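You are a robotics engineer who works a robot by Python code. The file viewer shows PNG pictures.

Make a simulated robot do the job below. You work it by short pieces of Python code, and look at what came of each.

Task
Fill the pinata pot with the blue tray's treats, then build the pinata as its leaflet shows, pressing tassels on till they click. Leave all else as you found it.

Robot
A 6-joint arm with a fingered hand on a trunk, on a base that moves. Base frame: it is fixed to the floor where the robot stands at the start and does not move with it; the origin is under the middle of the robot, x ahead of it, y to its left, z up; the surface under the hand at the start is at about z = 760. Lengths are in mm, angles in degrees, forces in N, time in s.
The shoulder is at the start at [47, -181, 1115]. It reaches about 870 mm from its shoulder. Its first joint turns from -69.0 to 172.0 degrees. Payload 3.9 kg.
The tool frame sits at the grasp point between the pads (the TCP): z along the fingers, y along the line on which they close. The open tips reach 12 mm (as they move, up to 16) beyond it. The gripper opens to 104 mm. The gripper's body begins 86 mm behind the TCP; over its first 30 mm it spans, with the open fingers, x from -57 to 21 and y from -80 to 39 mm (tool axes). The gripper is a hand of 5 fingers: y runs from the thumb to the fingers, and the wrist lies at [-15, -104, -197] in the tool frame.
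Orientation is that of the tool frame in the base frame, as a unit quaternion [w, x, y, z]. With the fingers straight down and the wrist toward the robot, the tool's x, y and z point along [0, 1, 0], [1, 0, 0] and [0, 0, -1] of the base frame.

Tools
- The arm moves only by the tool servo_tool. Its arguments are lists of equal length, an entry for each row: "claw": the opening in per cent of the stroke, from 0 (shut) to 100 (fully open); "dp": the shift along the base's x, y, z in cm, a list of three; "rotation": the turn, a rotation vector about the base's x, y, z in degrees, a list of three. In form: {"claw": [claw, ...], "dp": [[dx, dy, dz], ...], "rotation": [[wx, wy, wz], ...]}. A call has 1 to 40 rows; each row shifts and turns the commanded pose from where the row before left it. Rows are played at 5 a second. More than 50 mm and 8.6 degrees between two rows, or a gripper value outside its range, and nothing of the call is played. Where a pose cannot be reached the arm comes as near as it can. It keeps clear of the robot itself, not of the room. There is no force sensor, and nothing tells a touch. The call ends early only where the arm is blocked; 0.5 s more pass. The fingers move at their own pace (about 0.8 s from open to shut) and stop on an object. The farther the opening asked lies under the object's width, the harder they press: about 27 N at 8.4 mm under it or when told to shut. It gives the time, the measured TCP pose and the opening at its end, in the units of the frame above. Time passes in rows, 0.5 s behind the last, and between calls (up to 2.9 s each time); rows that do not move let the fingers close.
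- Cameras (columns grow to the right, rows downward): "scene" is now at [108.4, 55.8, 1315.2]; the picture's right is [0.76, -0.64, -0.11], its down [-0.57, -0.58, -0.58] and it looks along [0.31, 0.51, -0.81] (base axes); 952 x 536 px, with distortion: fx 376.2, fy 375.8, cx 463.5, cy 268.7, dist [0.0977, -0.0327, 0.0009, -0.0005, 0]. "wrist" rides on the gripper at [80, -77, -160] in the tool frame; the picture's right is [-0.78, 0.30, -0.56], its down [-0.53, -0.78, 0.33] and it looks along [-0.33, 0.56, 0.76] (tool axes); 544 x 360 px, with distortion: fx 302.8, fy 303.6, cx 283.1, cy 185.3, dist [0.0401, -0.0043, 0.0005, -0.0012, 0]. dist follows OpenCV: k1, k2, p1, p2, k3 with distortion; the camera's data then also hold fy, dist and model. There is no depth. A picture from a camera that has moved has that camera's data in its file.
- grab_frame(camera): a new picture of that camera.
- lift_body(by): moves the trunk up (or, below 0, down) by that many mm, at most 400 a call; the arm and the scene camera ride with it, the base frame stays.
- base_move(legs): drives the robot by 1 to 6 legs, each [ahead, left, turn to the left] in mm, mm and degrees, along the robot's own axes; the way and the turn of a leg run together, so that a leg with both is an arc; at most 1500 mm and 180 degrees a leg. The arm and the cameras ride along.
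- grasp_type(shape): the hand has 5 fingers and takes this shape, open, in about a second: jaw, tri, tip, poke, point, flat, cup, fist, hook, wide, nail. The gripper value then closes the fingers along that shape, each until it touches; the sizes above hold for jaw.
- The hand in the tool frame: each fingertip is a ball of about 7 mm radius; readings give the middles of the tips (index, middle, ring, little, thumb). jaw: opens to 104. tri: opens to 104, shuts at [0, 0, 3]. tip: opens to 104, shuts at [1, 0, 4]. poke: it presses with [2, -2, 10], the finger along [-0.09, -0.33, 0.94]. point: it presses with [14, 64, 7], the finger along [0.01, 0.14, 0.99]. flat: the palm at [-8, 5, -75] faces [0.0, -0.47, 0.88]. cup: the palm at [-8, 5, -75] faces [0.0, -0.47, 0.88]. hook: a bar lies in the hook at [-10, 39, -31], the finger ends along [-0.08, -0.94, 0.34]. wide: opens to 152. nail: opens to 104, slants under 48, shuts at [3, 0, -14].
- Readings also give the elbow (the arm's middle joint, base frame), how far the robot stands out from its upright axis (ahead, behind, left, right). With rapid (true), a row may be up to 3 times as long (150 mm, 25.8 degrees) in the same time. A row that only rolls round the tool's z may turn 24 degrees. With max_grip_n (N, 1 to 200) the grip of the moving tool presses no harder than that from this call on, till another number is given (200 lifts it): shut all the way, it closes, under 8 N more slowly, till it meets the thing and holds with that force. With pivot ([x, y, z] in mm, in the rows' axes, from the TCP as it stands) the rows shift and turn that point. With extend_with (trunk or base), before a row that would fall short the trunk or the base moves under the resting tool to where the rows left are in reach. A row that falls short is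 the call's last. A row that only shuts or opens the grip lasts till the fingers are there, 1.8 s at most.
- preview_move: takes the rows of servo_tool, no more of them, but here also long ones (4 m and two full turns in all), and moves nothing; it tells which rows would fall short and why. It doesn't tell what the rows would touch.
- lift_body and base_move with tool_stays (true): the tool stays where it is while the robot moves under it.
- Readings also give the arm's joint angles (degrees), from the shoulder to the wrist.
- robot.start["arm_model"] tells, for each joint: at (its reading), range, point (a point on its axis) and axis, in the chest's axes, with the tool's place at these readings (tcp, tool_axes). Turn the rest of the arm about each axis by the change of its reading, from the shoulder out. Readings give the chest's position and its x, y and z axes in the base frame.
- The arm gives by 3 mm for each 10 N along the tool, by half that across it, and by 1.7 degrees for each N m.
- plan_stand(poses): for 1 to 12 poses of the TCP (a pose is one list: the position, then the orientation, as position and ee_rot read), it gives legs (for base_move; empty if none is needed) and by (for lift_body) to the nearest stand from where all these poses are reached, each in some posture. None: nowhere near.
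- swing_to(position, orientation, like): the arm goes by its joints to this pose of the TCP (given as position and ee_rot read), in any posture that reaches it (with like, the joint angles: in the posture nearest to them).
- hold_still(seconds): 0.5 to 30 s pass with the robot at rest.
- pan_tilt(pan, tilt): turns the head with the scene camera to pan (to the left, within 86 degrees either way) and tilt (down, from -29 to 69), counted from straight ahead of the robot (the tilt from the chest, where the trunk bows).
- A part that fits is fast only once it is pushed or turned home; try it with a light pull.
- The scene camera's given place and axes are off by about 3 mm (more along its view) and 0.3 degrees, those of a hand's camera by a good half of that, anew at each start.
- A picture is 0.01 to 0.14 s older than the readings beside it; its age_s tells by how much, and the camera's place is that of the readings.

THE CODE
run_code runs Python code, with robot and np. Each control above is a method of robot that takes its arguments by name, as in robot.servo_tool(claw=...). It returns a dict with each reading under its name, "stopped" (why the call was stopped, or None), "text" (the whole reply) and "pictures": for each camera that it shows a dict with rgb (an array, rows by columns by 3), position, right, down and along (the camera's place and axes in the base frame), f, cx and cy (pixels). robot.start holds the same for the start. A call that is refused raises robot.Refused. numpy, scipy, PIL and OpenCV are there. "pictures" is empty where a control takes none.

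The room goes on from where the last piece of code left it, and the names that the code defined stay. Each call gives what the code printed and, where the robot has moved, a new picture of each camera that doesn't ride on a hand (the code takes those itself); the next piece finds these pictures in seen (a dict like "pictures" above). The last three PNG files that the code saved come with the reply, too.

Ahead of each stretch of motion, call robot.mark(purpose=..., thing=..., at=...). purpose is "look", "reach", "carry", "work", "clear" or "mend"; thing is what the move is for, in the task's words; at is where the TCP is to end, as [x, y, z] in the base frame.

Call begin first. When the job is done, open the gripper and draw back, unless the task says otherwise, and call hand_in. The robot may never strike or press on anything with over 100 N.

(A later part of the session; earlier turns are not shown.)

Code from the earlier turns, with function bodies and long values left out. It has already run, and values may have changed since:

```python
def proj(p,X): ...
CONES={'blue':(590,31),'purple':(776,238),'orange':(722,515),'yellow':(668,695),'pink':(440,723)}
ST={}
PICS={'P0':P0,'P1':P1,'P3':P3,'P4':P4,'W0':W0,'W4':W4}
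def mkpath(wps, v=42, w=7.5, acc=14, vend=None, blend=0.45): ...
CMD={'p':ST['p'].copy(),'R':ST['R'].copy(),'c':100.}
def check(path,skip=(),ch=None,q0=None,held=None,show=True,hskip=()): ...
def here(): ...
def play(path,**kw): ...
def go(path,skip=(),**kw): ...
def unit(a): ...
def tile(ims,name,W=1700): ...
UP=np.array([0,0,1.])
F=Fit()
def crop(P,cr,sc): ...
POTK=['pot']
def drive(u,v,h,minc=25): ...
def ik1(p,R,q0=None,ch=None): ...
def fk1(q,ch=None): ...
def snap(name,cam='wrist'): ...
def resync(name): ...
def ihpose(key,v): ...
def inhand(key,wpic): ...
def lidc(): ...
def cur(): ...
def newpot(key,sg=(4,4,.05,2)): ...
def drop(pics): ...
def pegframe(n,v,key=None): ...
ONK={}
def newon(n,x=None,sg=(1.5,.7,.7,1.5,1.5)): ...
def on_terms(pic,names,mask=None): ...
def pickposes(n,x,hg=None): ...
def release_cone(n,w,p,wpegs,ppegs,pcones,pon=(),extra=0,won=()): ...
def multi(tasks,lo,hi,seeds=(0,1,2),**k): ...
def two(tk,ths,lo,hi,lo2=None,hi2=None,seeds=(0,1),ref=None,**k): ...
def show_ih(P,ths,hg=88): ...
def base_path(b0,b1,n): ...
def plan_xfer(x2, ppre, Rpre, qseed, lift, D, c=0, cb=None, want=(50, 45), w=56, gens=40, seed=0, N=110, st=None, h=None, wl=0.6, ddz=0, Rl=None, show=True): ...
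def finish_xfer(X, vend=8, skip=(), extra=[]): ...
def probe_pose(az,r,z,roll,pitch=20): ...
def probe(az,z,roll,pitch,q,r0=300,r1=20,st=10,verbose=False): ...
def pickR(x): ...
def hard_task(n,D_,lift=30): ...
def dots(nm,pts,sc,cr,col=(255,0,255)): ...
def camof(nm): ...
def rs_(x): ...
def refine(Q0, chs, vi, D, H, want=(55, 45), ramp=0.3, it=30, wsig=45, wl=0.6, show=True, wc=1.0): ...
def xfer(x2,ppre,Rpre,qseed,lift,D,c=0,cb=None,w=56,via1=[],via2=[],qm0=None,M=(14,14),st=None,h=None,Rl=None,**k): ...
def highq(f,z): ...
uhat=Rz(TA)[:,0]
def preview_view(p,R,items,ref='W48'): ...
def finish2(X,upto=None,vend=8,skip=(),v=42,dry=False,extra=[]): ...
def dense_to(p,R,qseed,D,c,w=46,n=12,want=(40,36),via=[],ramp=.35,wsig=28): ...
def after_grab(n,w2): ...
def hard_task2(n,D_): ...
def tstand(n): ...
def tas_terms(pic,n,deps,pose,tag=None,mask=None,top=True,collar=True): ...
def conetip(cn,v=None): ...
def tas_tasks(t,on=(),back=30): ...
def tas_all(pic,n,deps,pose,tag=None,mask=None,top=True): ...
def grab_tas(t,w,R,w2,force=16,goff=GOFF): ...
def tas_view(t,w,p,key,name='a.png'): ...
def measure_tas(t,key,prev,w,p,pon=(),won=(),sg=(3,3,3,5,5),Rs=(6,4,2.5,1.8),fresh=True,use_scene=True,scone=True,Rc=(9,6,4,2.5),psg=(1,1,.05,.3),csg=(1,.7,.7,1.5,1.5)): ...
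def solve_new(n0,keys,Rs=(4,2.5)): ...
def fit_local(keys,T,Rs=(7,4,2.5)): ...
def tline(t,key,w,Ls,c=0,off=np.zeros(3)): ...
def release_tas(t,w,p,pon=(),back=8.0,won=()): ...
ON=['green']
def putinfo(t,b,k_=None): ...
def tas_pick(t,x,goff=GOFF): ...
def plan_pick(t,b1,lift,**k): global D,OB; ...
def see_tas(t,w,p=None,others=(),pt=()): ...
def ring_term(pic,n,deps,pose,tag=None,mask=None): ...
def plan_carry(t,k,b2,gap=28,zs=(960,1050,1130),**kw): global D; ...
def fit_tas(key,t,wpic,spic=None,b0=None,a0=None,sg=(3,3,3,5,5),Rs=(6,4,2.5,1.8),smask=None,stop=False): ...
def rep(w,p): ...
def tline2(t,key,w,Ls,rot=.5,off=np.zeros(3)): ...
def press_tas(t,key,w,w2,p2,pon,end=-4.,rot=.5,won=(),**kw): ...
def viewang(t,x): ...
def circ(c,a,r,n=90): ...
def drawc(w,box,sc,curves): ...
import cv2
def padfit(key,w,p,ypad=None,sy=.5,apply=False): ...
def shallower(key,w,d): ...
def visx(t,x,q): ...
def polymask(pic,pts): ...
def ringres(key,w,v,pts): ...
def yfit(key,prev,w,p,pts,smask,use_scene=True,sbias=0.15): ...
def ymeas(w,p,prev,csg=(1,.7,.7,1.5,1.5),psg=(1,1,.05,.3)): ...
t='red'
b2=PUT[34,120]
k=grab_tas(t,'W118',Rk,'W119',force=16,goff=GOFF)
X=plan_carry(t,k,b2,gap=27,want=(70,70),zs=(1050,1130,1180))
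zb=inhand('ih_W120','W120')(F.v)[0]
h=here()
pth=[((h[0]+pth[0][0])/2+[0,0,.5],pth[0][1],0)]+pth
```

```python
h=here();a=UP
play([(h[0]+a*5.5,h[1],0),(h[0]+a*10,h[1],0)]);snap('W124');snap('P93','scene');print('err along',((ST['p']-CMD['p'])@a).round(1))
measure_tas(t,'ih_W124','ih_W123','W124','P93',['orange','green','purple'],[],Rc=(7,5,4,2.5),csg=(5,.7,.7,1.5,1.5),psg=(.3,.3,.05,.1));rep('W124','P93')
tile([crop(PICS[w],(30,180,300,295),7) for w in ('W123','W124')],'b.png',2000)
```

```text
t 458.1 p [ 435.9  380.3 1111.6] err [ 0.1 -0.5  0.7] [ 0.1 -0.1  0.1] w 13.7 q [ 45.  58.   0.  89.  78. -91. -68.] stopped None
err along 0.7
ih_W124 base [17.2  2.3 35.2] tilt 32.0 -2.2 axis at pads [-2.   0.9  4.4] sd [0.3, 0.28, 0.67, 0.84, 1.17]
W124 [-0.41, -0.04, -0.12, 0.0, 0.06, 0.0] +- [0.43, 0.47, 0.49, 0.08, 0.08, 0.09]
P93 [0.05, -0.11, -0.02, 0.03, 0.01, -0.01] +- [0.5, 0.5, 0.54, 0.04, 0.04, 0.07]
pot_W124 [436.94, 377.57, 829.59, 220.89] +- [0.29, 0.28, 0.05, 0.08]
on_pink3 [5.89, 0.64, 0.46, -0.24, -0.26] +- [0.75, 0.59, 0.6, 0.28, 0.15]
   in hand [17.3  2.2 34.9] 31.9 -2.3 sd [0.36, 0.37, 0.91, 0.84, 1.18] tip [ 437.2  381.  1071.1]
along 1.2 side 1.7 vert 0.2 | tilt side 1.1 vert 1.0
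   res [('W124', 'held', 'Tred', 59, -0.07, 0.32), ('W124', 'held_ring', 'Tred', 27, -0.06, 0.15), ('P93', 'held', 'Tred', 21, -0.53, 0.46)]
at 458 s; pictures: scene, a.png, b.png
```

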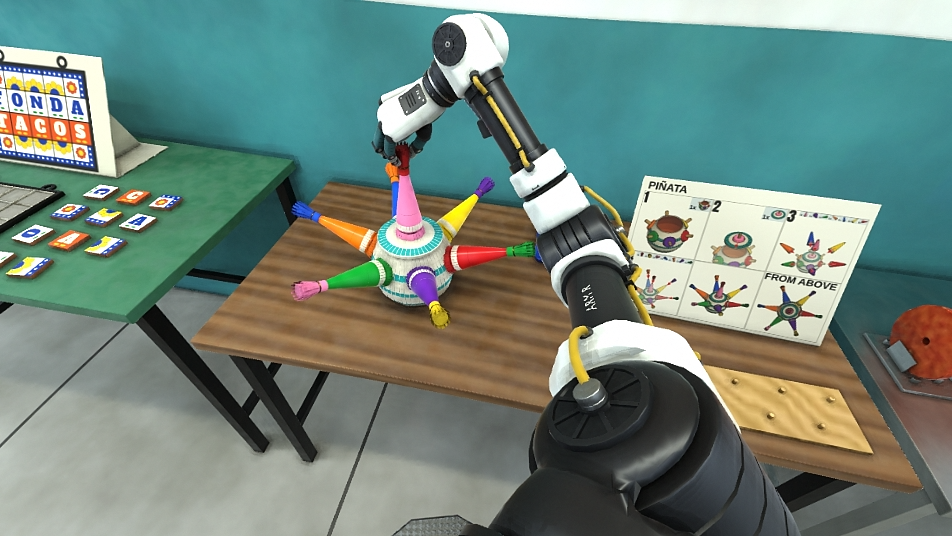

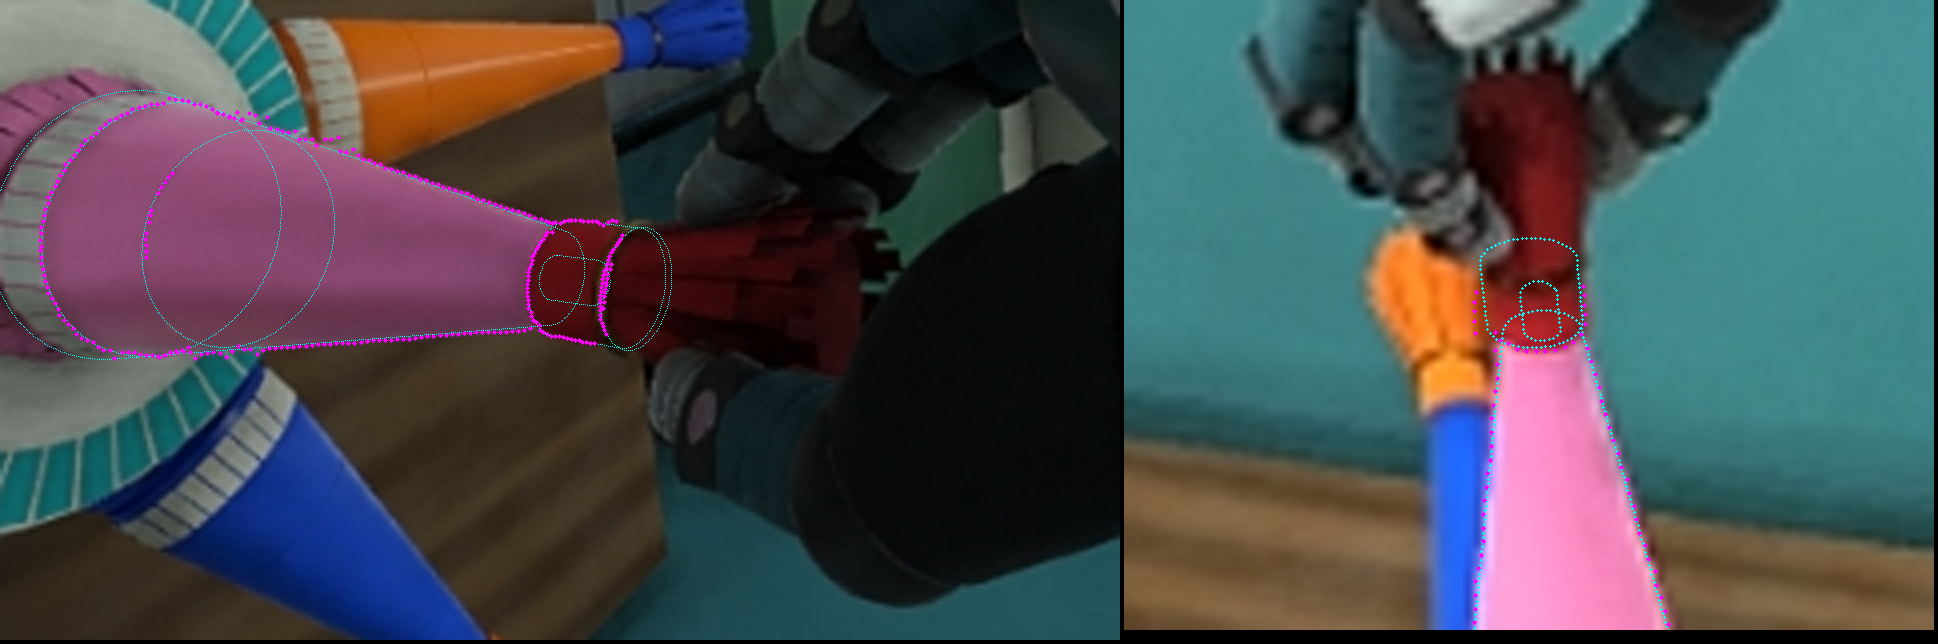

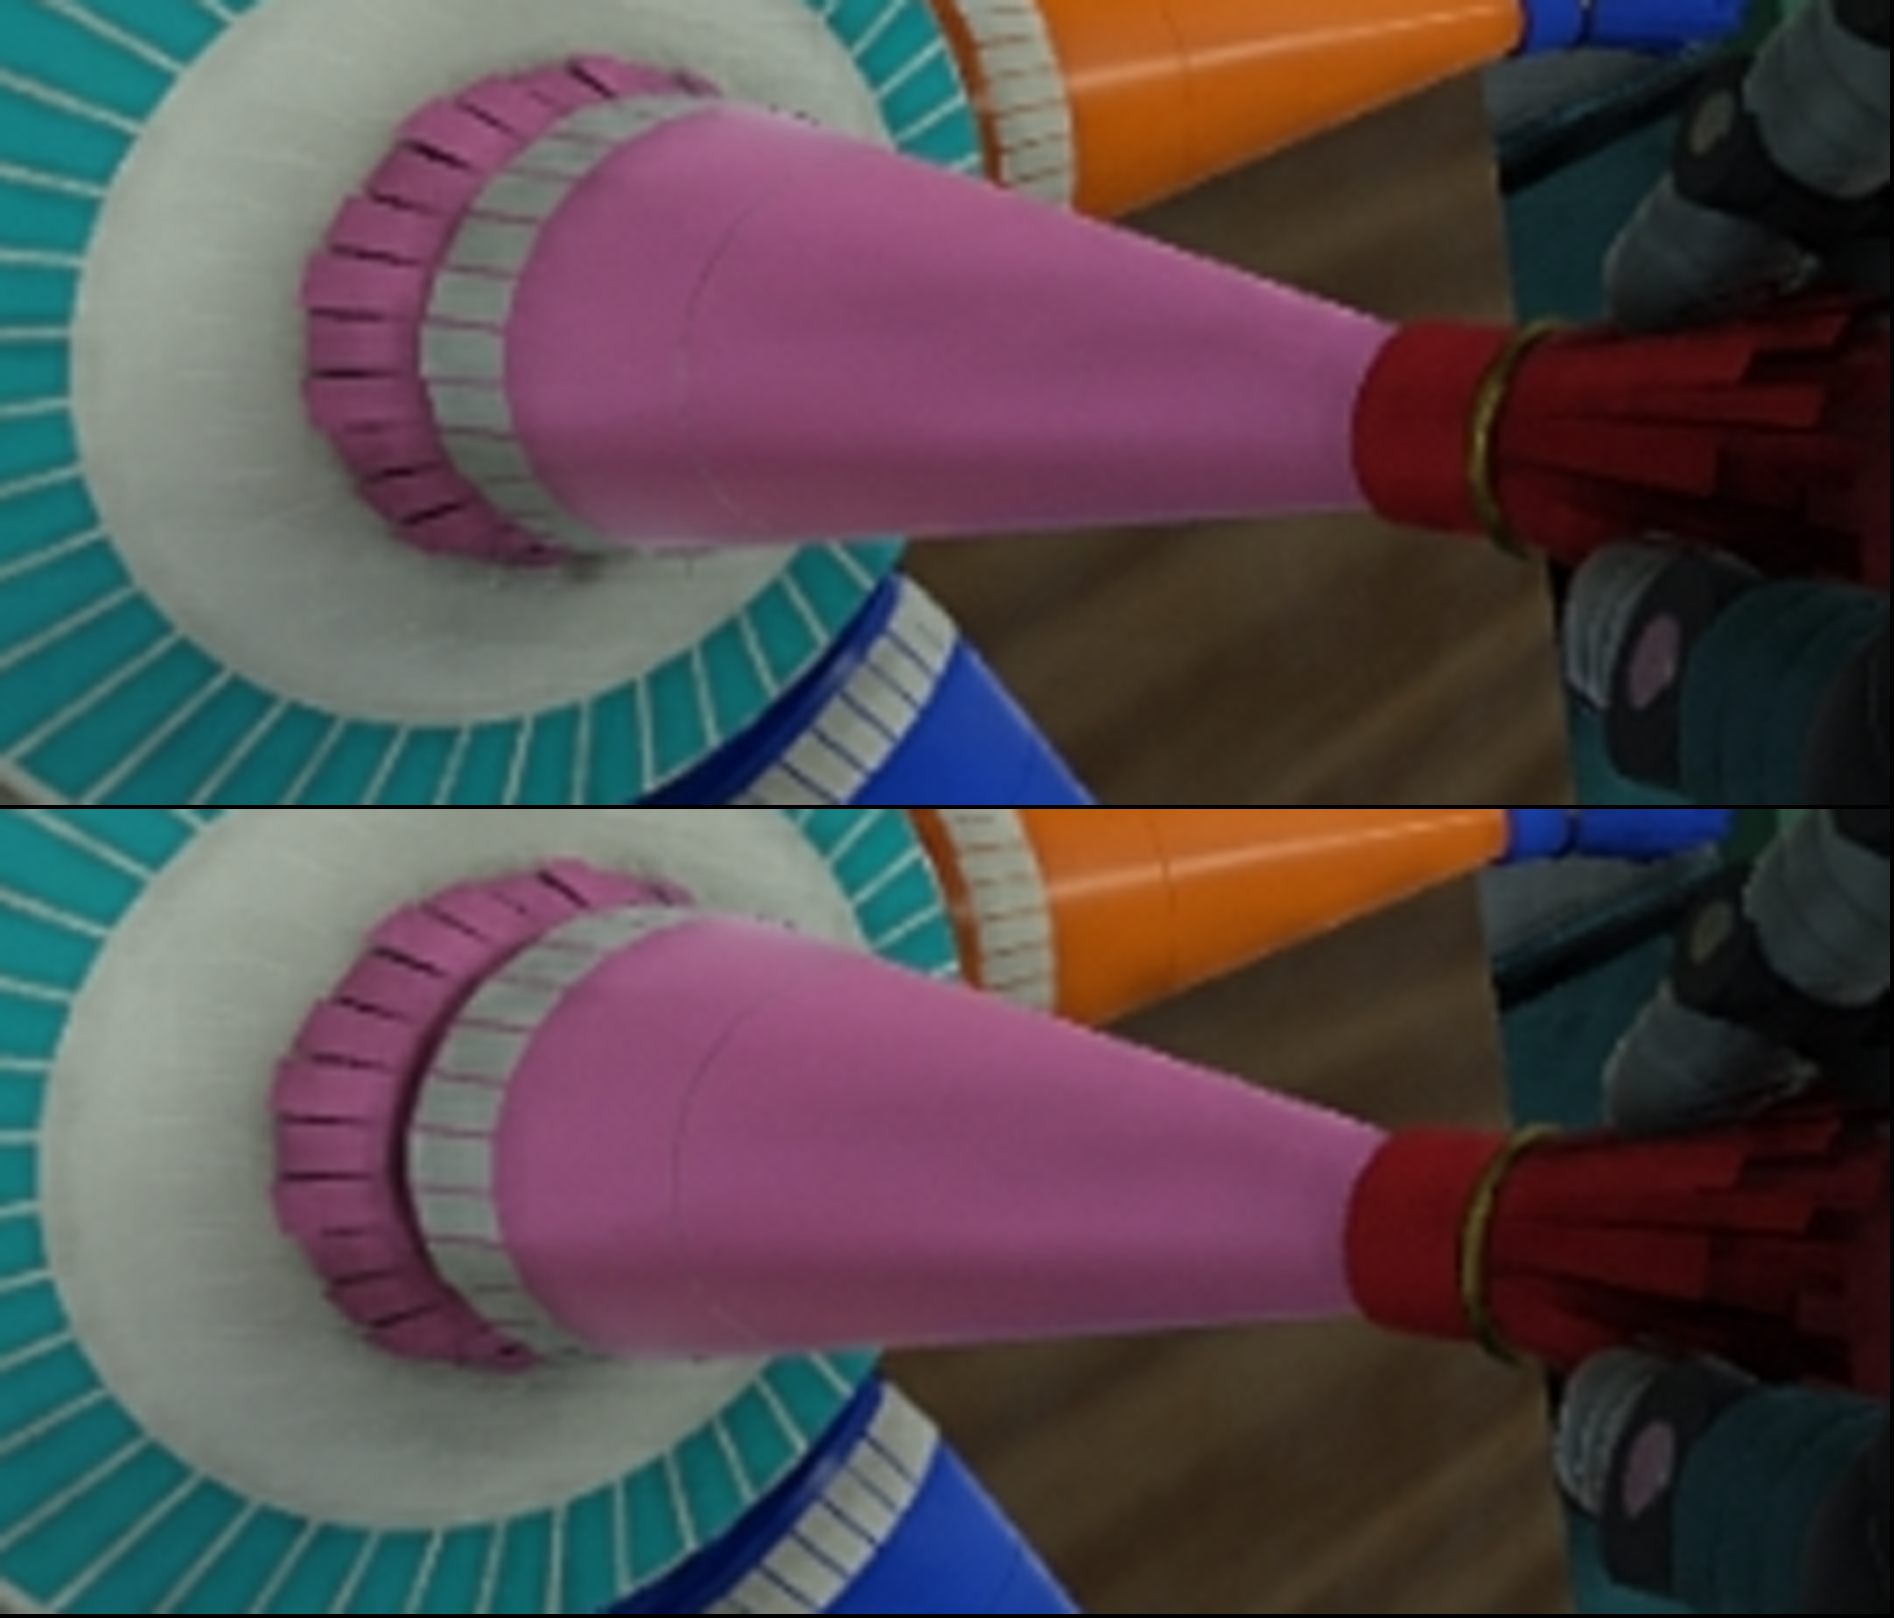

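```python
release_tas(t,'W125','P94',['orange','green','purple'],back=9);ON.append(t)
h=here();print(h[1][:,2],h[1][:,1])
p1=h[0]-h[1][:,2]*35+[0,0,20]
for off in ([-60,-170,90],[-40,-200,70],[-90,-150,60],[0,-220,60]):
    pth=mkpath([h,(p1,h[1],55),(p1+np.array(off)*.35+[0,0,22],h[1],75),(h[0]+np.array(off)+[0,0,40],h[1],100)],vend=8);print(off);check(pth)
```

```text
t 458.7 p [ 435.7  381.  1106.1] err [-0.2  0.2  4.2] [ 0.3 -0.1  0. ] w 13.7 q [ 43.  59.   0.  90.  78. -90. -68.] stopped None
err along 4.2
t 460.3 p [ 436.4  380.3 1101.9] err [ 0.5 -0.5 -0. ] [ 0.1 -0.1  0.2] w 49.7 q [ 43.  59.   0.  90.  78. -90. -69.] stopped None
on_pink4 [2.19, 0.38, 0.79, -0.58, -0.13] +- 
pot_W125 [436.93, 377.57, 829.59, 220.91] +- 
tassel on tip: along 0.7 side 1.3 vert 0.3 | tilt side 0.9 vert 1.0
[ 0.4  0.4 -0.9] [-0.8  0.6 -0. ]
[-60, -170, 90]
rows 10 ikerr 77.3 at 9 margin 12.0 at 8 maxdq 37.0 qend [ 32. 112.   0. 110. 124. -71. -53.] 
  near [((3, 0), 'hand_tas_red'), ((32, 0), 'hand_cone_pink')]
[-40, -200, 70]
rows 10 ikerr 104.0 at 9 margin 5.0 at 6 maxdq 45.0 qend [ 31. 112.   0. 108. 125. -75. -57.] 
  near [((3, 0), 'hand_tas_red'), ((33, 0), 'hand_cone_pink')]
[-90, -150, 60]
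rows 10 ikerr 79.4 at 9 margin 17.0 at 9 maxdq 41.0 qend [ 48.  74.   0. 118.  94. -98. -38.] 
  near [((3, 0), 'hand_tas_red'), ((32, 0), 'hand_cone_pink')]
[0, -220, 60]
rows 11 ikerr 108.9 at 10 margin 4.0 at 9 maxdq 36.0 qend [ 29. 110.   0.  97. 126. -81. -66.] 
  near [((3, 0), 'hand_tas_red'), ((32, 0), 'hand_cone_pink')]
at 460 s; pictures: scene, a.png
```

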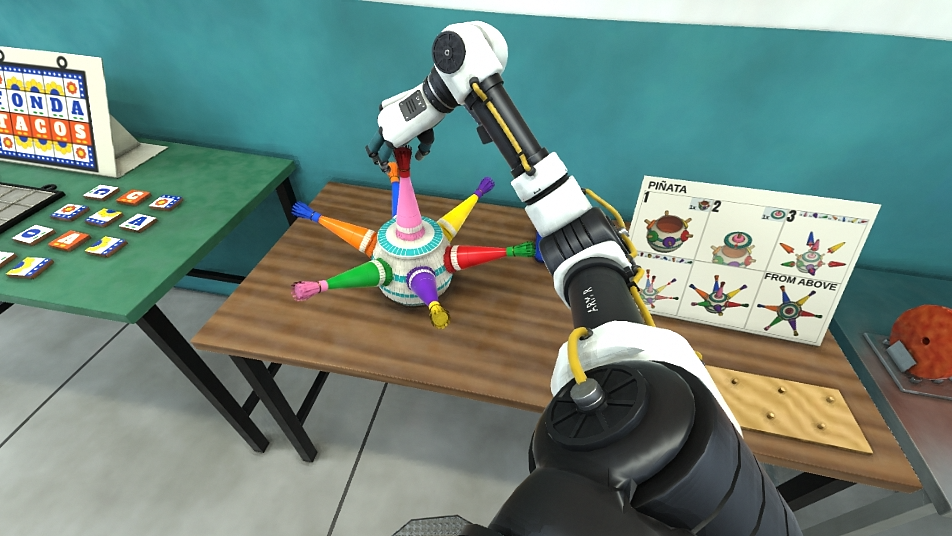

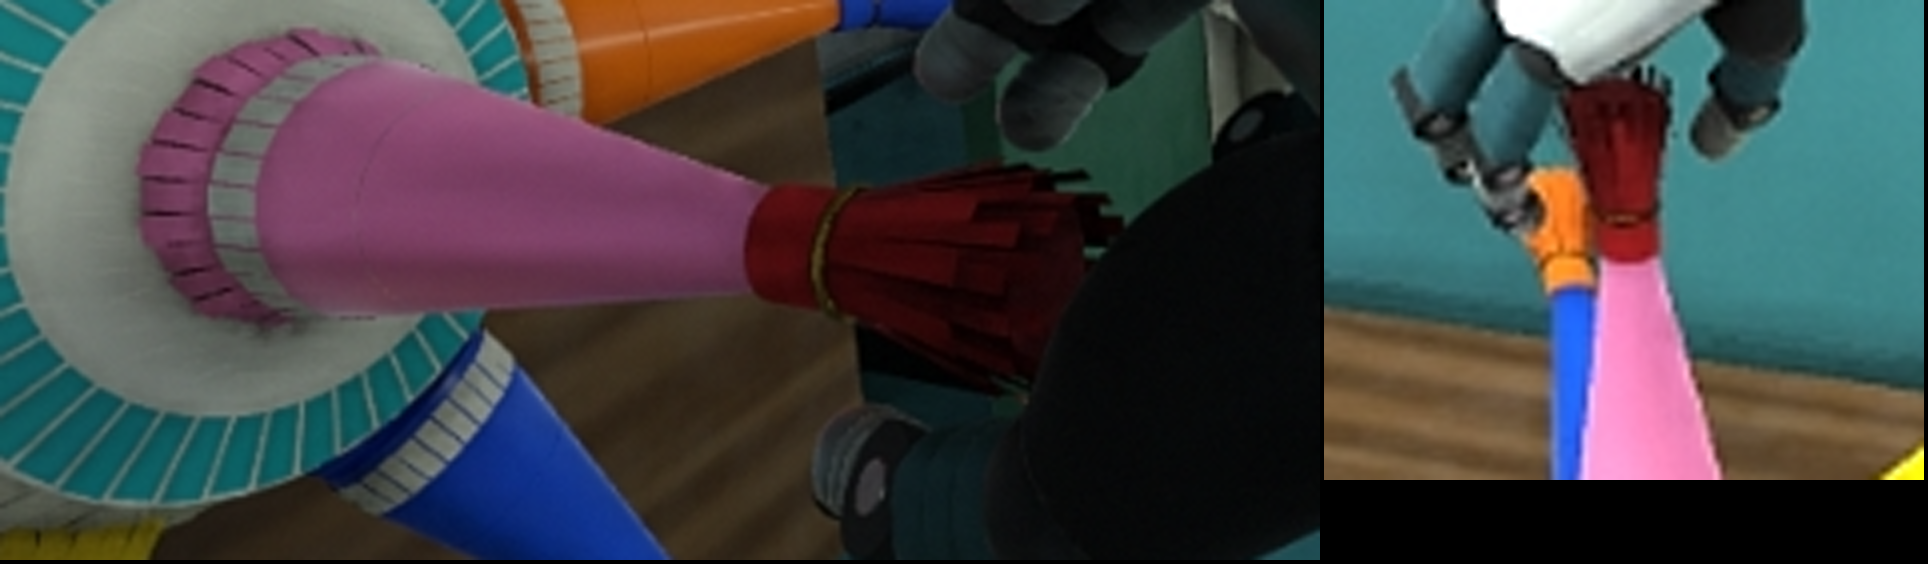

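```python
h=here();p1=h[0]-h[1][:,2]*30+[0,0,25];q1,e=ik1(p1,h[1],ST['q'],ST['ch']);print(p1,q1.round(),e)
for dq in ([12,-22,0,8,-22,-4,8],[10,-30,0,10,-28,-2,10],[8,-28,0,0,-25,0,10]):
    w=[h,(p1,h[1],58)]+[(*fk1(q1+np.array(dq)*f,ST['ch']),58+42*min(1,f*1.3)) for f in (.25,.5,.75,1.)]
    pth=mkpath(w,w=8.2,vend=8);print(dq,[x[0].round().astype(int).tolist() for x in w[1:]]);check(pth)
    p_,R_=w[-1][:2];cam=p_+R_@np.array([80,-77,-160]);al=R_@np.array([-.33,.56,.76]);print('   wrist cam',cam.round(),'angle to pot',np.degrees(np.arccos(al@unit(np.array([437,378,900])-cam))).round())
```

```text
[ 425.3  369.7 1152.7] [ 49.  59.   0.  91.  79. -96. -65.] 6.242276261935705e-05
[12, -22, 0, 8, -22, -4, 8] [[425, 370, 1153], [405, 397, 1166], [382, 422, 1184], [357, 444, 1206], [331, 463, 1232]]
rows 9 ikerr 0.1 at 0 margin 15.0 at 8 maxdq 6.0 qend [  61.   37.    0.   99.   57. -100.  -57.] 
  near [((4, 0), 'hand_tas_red'), ((33, 0), 'hand_cone_pink')]
   wrist cam [ 282.  285. 1294.] angle to pot 59.0
[10, -30, 0, 10, -28, -2, 10] [[425, 370, 1153], [395, 407, 1158], [362, 442, 1171], [325, 472, 1191], [285, 497, 1216]]
rows 10 ikerr 0.1 at 0 margin 17.0 at 9 maxdq 6.0 qend [ 59.  29.   0. 101.  51. -98. -55.] 
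  near [((4, 0), 'hand_tas_red'), ((33, 0), 'hand_cone_pink')]
   wrist cam [ 242.  317. 1273.] angle to pot 66.0
[8, -28, 0, 0, -25, 0, 10] [[425, 370, 1153], [404, 404, 1146], [379, 439, 1144], [349, 472, 1146], [316, 503, 1152]]
rows 9 ikerr 0.1 at 0 margin 19.0 at 6 maxdq 7.0 qend [ 57.  31.   0.  91.  54. -96. -55.] 
  near [((4, 0), 'hand_tas_red'), ((33, 0), 'hand_cone_pink')]
   wrist cam [ 274.  333. 1237.] angle to pot 61.0
at 460 s; pictures: none, as the robot has not moved
```

```python
p2=h[0]-h[1][:,2]*35+[0,0,52];pth=mkpath([h,(h[0]-h[1][:,2]*22+[0,0,22],h[1],62),(p2,h[1],100)],vend=8)
c=cur();bb=(c[0]-240,c[1],c[2]);robot.mark(purpose='clear',thing='pinata',at=(p2-240*np.r_[uhat[:2],0]).tolist())
go(pth);snap('W126');assert ST['p'][2]>1175
drive(*bb,minc=30);snap('W127');snap('P95','scene')
tile([crop(PICS['W126'],(0,0,544,360),1.8) if False else np.array(cv2.resize(PICS['W126']['rgb'],None,fx=1.8,fy=1.8,interpolation=cv2.INTER_CUBIC)),np.array(cv2.resize(PICS['W127']['rgb'],None,fx=1.8,fy=1.8,interpolation=cv2.INTER_CUBIC))],'a.png',2000)
```

```text
rows 6 ikerr 0.1 at 0 margin 13.0 at 5 maxdq 4.0 qend [  56.   57.    0.   89.   77. -102.  -64.] 
  near [((4, 0), 'hand_tas_red'), ((32, 0), 'hand_cone_pink')]
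t 462.0 p [ 423.7  367.4 1186. ] err [ 0.2 -0.4  2. ] [ 0.2 -0.   0.1] w 102.0 q [  56.   57.    0.   90.   77. -102.  -63.] stopped None
sweep ('tas_red', 65) legs 399 max u -181
base [-413.1  -67.9   76. ] uv [-417.9   25.3] p [ 188.5  311.6 1186.2] stopped None t 464.4 out [562.0, 309.0, 284.0, 589.0]
at 464 s; pictures: scene, a.png
```

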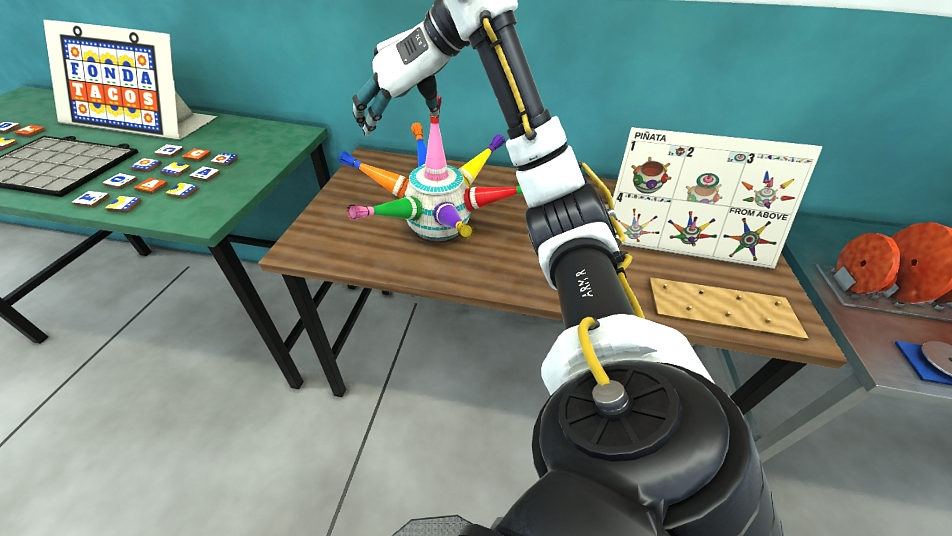

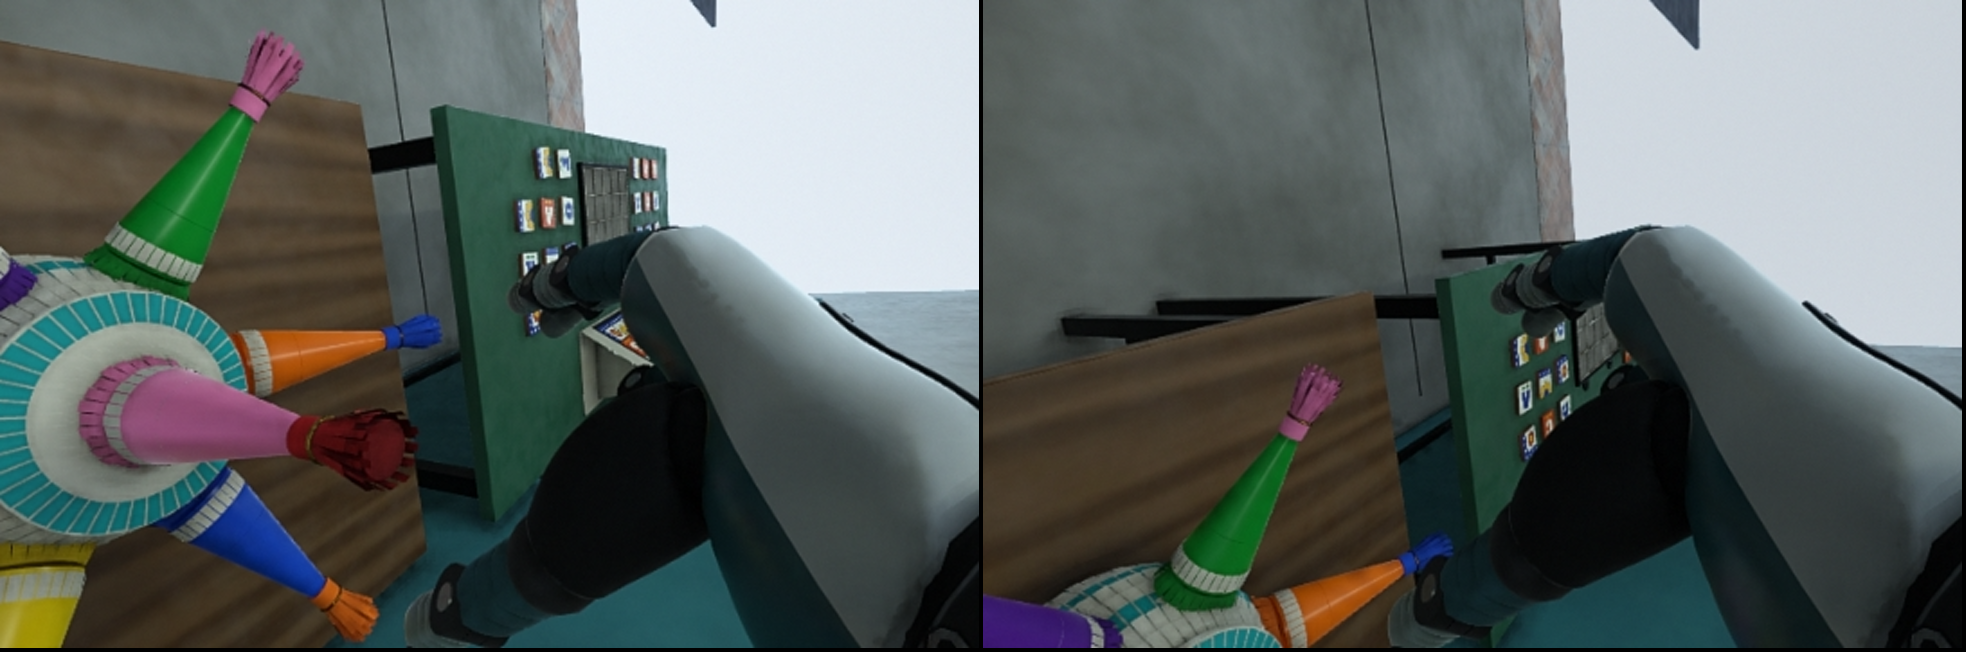

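```python
snap('P96','scene');snap('W128')
tile([crop(PICS['P90'],(280,120,560,340),4),crop(PICS['P96'],(330,85,540,255),4),crop(PICS['P70'],(600,230,930,470),4) ],'a.png',2000)
best=crop(PICS['P70'],(745,370,860,460),9);tile([best,crop(PICS['P90'],(630,170,885,350),3)],'b.png',2000)
n0=len(F.T);newpot('pot_end',(1.5,1.5,.05,.5));keys=[]
for cn in CONES: keys.append(newon(cn,x=np.r_[2.2,F.v[ONK[cn]][1:]],sg=(4,.8,.8,1.5,1.5)))
for w in ('P94','P89','P96','W126','W128'): F.v[w][:]=0
drop(['P94','P89','P96','W126','W128']);n0=len(F.T)
on_terms('P94',['pink','orange','green','yellow','red','purple']);on_terms('P89',['pink','orange','green','yellow','red']);on_terms('P96',['pink','orange','green','yellow']);on_terms('W126',['pink','orange','green','blue']);on_terms('W128',['green'])
solve_new(n0,keys+['pot_end','P94','P89','P96','W126','W128'],(4,2.5,1.8));F.show('pot_end',*keys);print(lidc())
```

```text
pot_end [438.54, 378.76, 829.59, 220.93] +- [0.69, 0.64, 0.05, 0.22]
on_blue5 [4.15, -0.72, -1.09, 1.6, -1.4] +- [1.24, 0.57, 0.79, 0.39, 1.24]
on_purple4 [1.34, 0.63, -0.13, 0.22, -1.19] +- [2.26, 0.63, 0.72, 0.61, 1.14]
on_orange5 [4.98, 1.01, -0.94, 0.43, -3.48] +- [0.61, 0.57, 0.61, 0.35, 0.44]
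on_yellow5 [3.07, -1.11, -0.69, 0.05, -2.71] +- [1.07, 0.65, 0.66, 0.7, 0.74]
on_pink5 [1.54, 0.5, 0.74, 0.05, 0.08] +- [0.57, 0.48, 0.47, 0.29, 0.19]
on_green5 [2.44, 1.59, -0.26, -0.12, -2.12] +- [0.58, 0.58, 0.48, 0.34, 0.32]
on_red6 [2.72, -1.41, 0.52, 0.79, -2.83] +- [0.97, 0.7, 0.57, 0.88, 0.6]
[437.2 380.8 928.2]
at 464 s; pictures: a.png, b.png
```

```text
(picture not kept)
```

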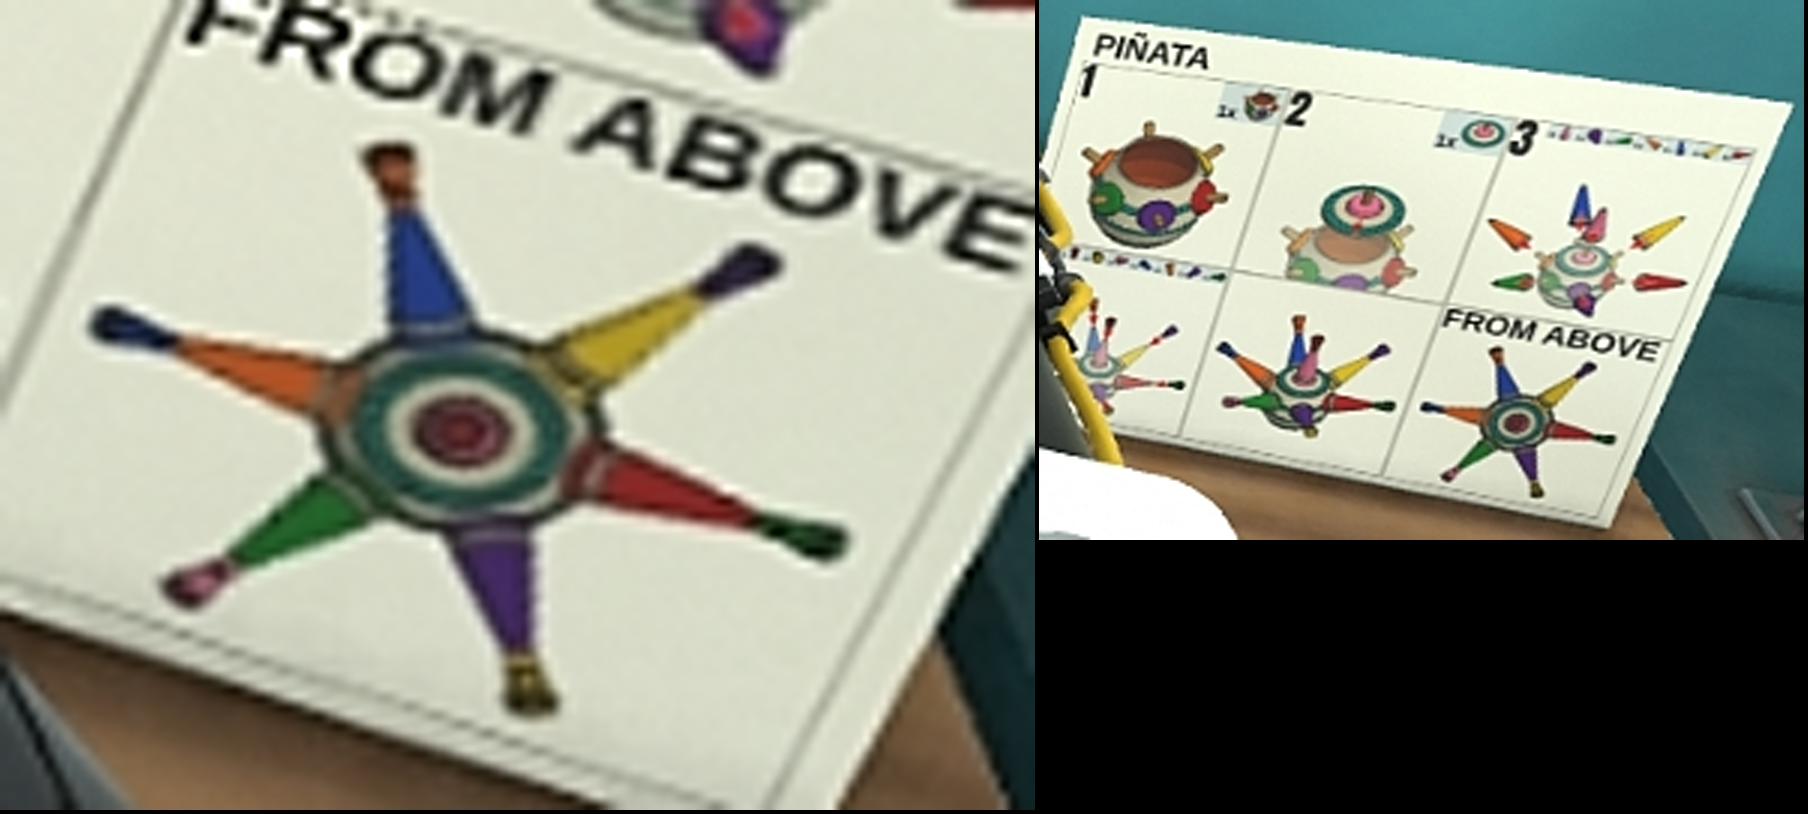

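```python
def conefit(p,pk,names):
    POTK[0]=pk;drop([p]);F.v[p][:]=0;n0=len(F.T);ks=[newon(cn,x=np.r_[3,F.v[ONK[cn]][1:3],0,-1.5],sg=(3,.3,.3,.7,3)) for cn in names]
    on_terms(p,names+['pink']);solve_new(n0,ks+[p],(4,2.5,1.8))
    print(p,' | '.join('%s along %.1f±%.1f sag %.1f±%.1f'%(cn,F.v[k_][0],F.sd(k_)[0],F.v[k_][4],F.sd(k_)[4]) for cn,k_ in zip(names,ks)))
for p,pk,tt in (('P65','pot_W88',337),('P66','pot_W92',348),('P71','pot_W96',362),('P72','pot_W99',375),('P76','pot_W103',381),('P77','pot_W103',391),('P78','pot_W103',402),('P82','pot_j',409),('P83','pot_j',418),('P84','pot_j',428),('P88','pot_j',435),('P89','pot_W121',442),('P90','pot_W121',454),('P94','pot_W121',460),('P96','pot_W121',464)):
    print(tt,end=' ');conefit(p,pk,['red','orange','green','yellow'] if p not in ('P96',) else ['orange','green','yellow'])
tile([crop(PICS['W126'],(30,10,260,240),5),crop(PICS['W126'],(0,230,220,360),4)],'a.png',2000)
```

```text
337 P65 red along 3.4±1.1 sag -2.0±0.5 | orange along 2.5±1.1 sag -0.1±0.7 | green along 0.5±0.9 sag -0.7±0.4 | yellow along 4.2±1.4 sag -0.9±0.8
348 P66 red along 3.9±1.0 sag -2.0±0.8 | orange along 2.2±1.1 sag 0.1±1.1 | green along 0.9±0.6 sag -0.6±0.7 | yellow along 4.1±0.6 sag -0.2±0.9
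362 P71 red along 4.0±1.1 sag -2.8±0.5 | orange along 2.4±1.2 sag -0.5±0.7 | green along 0.6±0.7 sag -0.6±0.4 | yellow along 4.0±1.2 sag -1.7±0.6
375 P72 red along 6.2±0.8 sag -3.1±0.8 | orange along 3.0±0.7 sag -0.2±0.6 | green along 2.3±1.6 sag -0.3±0.5 | yellow along 3.2±2.2 sag -1.4±1.5
381 P76 red along 6.5±0.8 sag -3.7±0.7 | orange along 3.7±0.9 sag -1.2±0.6 | green along 2.9±1.6 sag -0.4±0.5 | yellow along 3.6±2.2 sag -2.3±1.5
391 P77 red along 3.2±1.2 sag -3.2±0.5 | orange along -2.3±1.1 sag -1.0±0.8 | green along 0.7±0.8 sag -0.4±0.4 | yellow along 4.5±1.3 sag -2.8±0.7
402 P78 red along 2.5±0.9 sag -3.6±0.5 | orange along 6.4±1.0 sag -1.3±0.7 | green along 1.2±1.2 sag -0.3±0.4 | yellow along 3.9±1.6 sag -2.9±0.9
409 P82 red along 2.1±1.0 sag -3.0±0.5 | orange along 9.1±1.0 sag -2.5±0.7 | green along 1.6±1.2 sag -0.2±0.5 | yellow along 0.9±1.3 sag -1.6±0.9
418 P83 red along 3.1±1.1 sag -2.7±0.5 | orange along 2.6±1.3 sag -2.0±0.8 | green along 0.8±0.8 sag -0.3±0.4 | yellow along 4.0±1.2 sag -2.2±0.7
428 P84 red along 3.1±1.2 sag -3.0±0.5 | orange along -6.2±0.8 sag -0.6±0.8 | green along 1.2±1.1 sag -0.1±0.5 | yellow along 3.8±1.3 sag -2.3±0.7
435 P88 red along 2.8±1.2 sag -3.4±0.5 | orange along -2.4±1.3 sag -2.3±0.8 | green along 1.6±1.1 sag -1.7±0.5 | yellow along 3.6±1.3 sag -2.7±0.7
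442 P89 red along 3.2±1.1 sag -3.1±0.5 | orange along 3.2±1.4 sag -2.4±0.8 | green along 1.3±0.9 sag -1.6±0.4 | yellow along 3.7±1.3 sag -2.5±0.7
454 P90 red along 2.4±0.9 sag -3.1±0.7 | orange along 9.6±0.9 sag -2.4±0.9 | green along 1.7±1.0 sag -1.7±0.6 | yellow along 2.8±1.3 sag -2.0±1.0
460 P94 red along 2.2±0.9 sag -3.4±0.7 | orange along 10.0±0.9 sag -2.8±0.9 | green along 2.1±1.0 sag -2.2±0.6 | yellow along 2.7±1.3 sag -2.2±1.0
464 P96 orange along 9.4±1.0 sag -2.9±0.8 | green along 2.4±1.2 sag -2.1±0.5 | yellow along 2.6±1.6 sag -2.0±1.0
at 464 s; pictures: a.png
```

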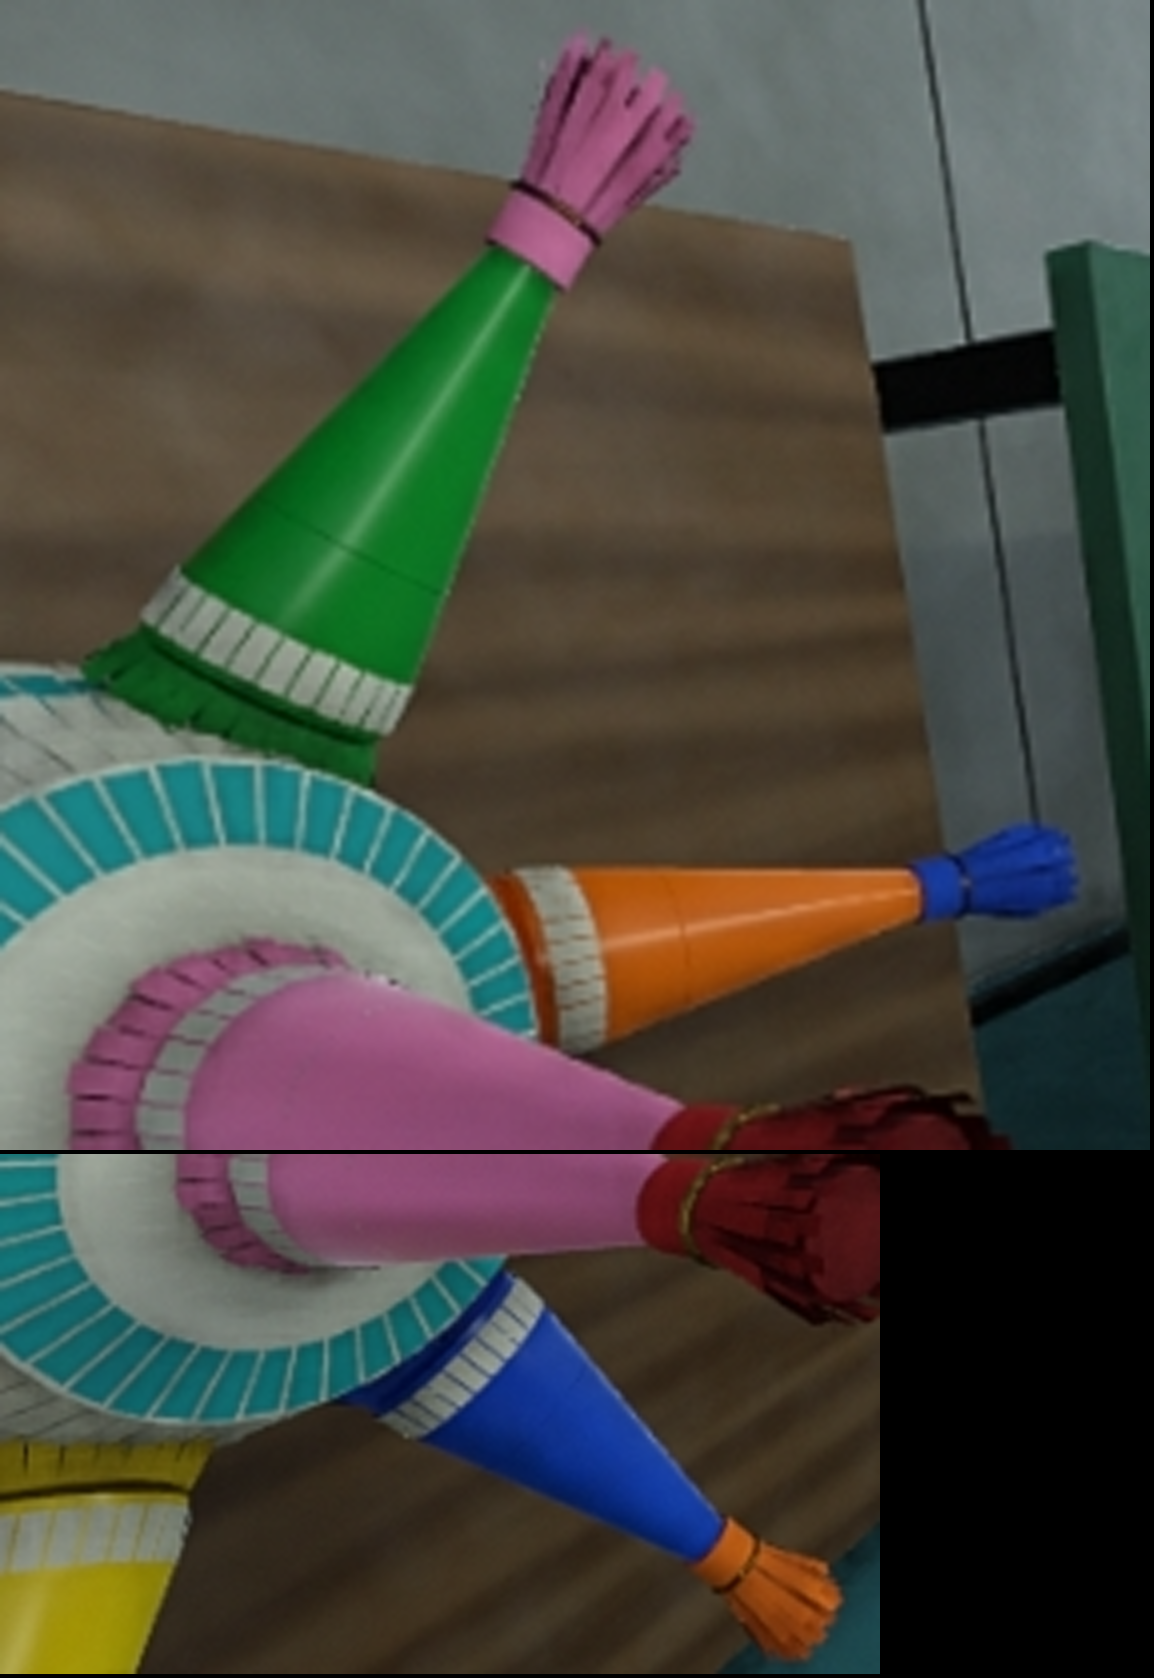

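```python
POTK[0]='pot_W121';ims=[]
def seatview(p,cn,pk,sc=14,hw=22):
    s,a=pegframe(cn,F.v,pk);uv=proj(F.cam(p),s+a*8).astype(int);bx=(uv[0]-hw,uv[1]-hw,uv[0]+hw,uv[1]+hw)
    return drawc(p,bx,sc,[(circ(s+a*(2.2+F.v['cs'][5]),a,F.v['cs'][6],60),(0,0,255))])
for p,pk in (('P66','pot_W92'),('P72','pot_W99'),('P90','pot_W121'),('P94','pot_W121'),('P96','pot_W121'),('P89','pot_W121')): ims.append(seatview(p,'orange',pk))
tile(ims,'a.png',2000)
ims=[]
for cn in ('red','yellow','green'):
    for p,pk in (('P90','pot_W121'),): ims.append(seatview(p,cn,pk))
for cn in ('orange','blue','green'): ims.append(seatview('W126',cn,'pot_W121',sc=8,hw=38))
tile(ims,'b.png',2000)
```

```text
at 464 s; pictures: a.png, b.png
```

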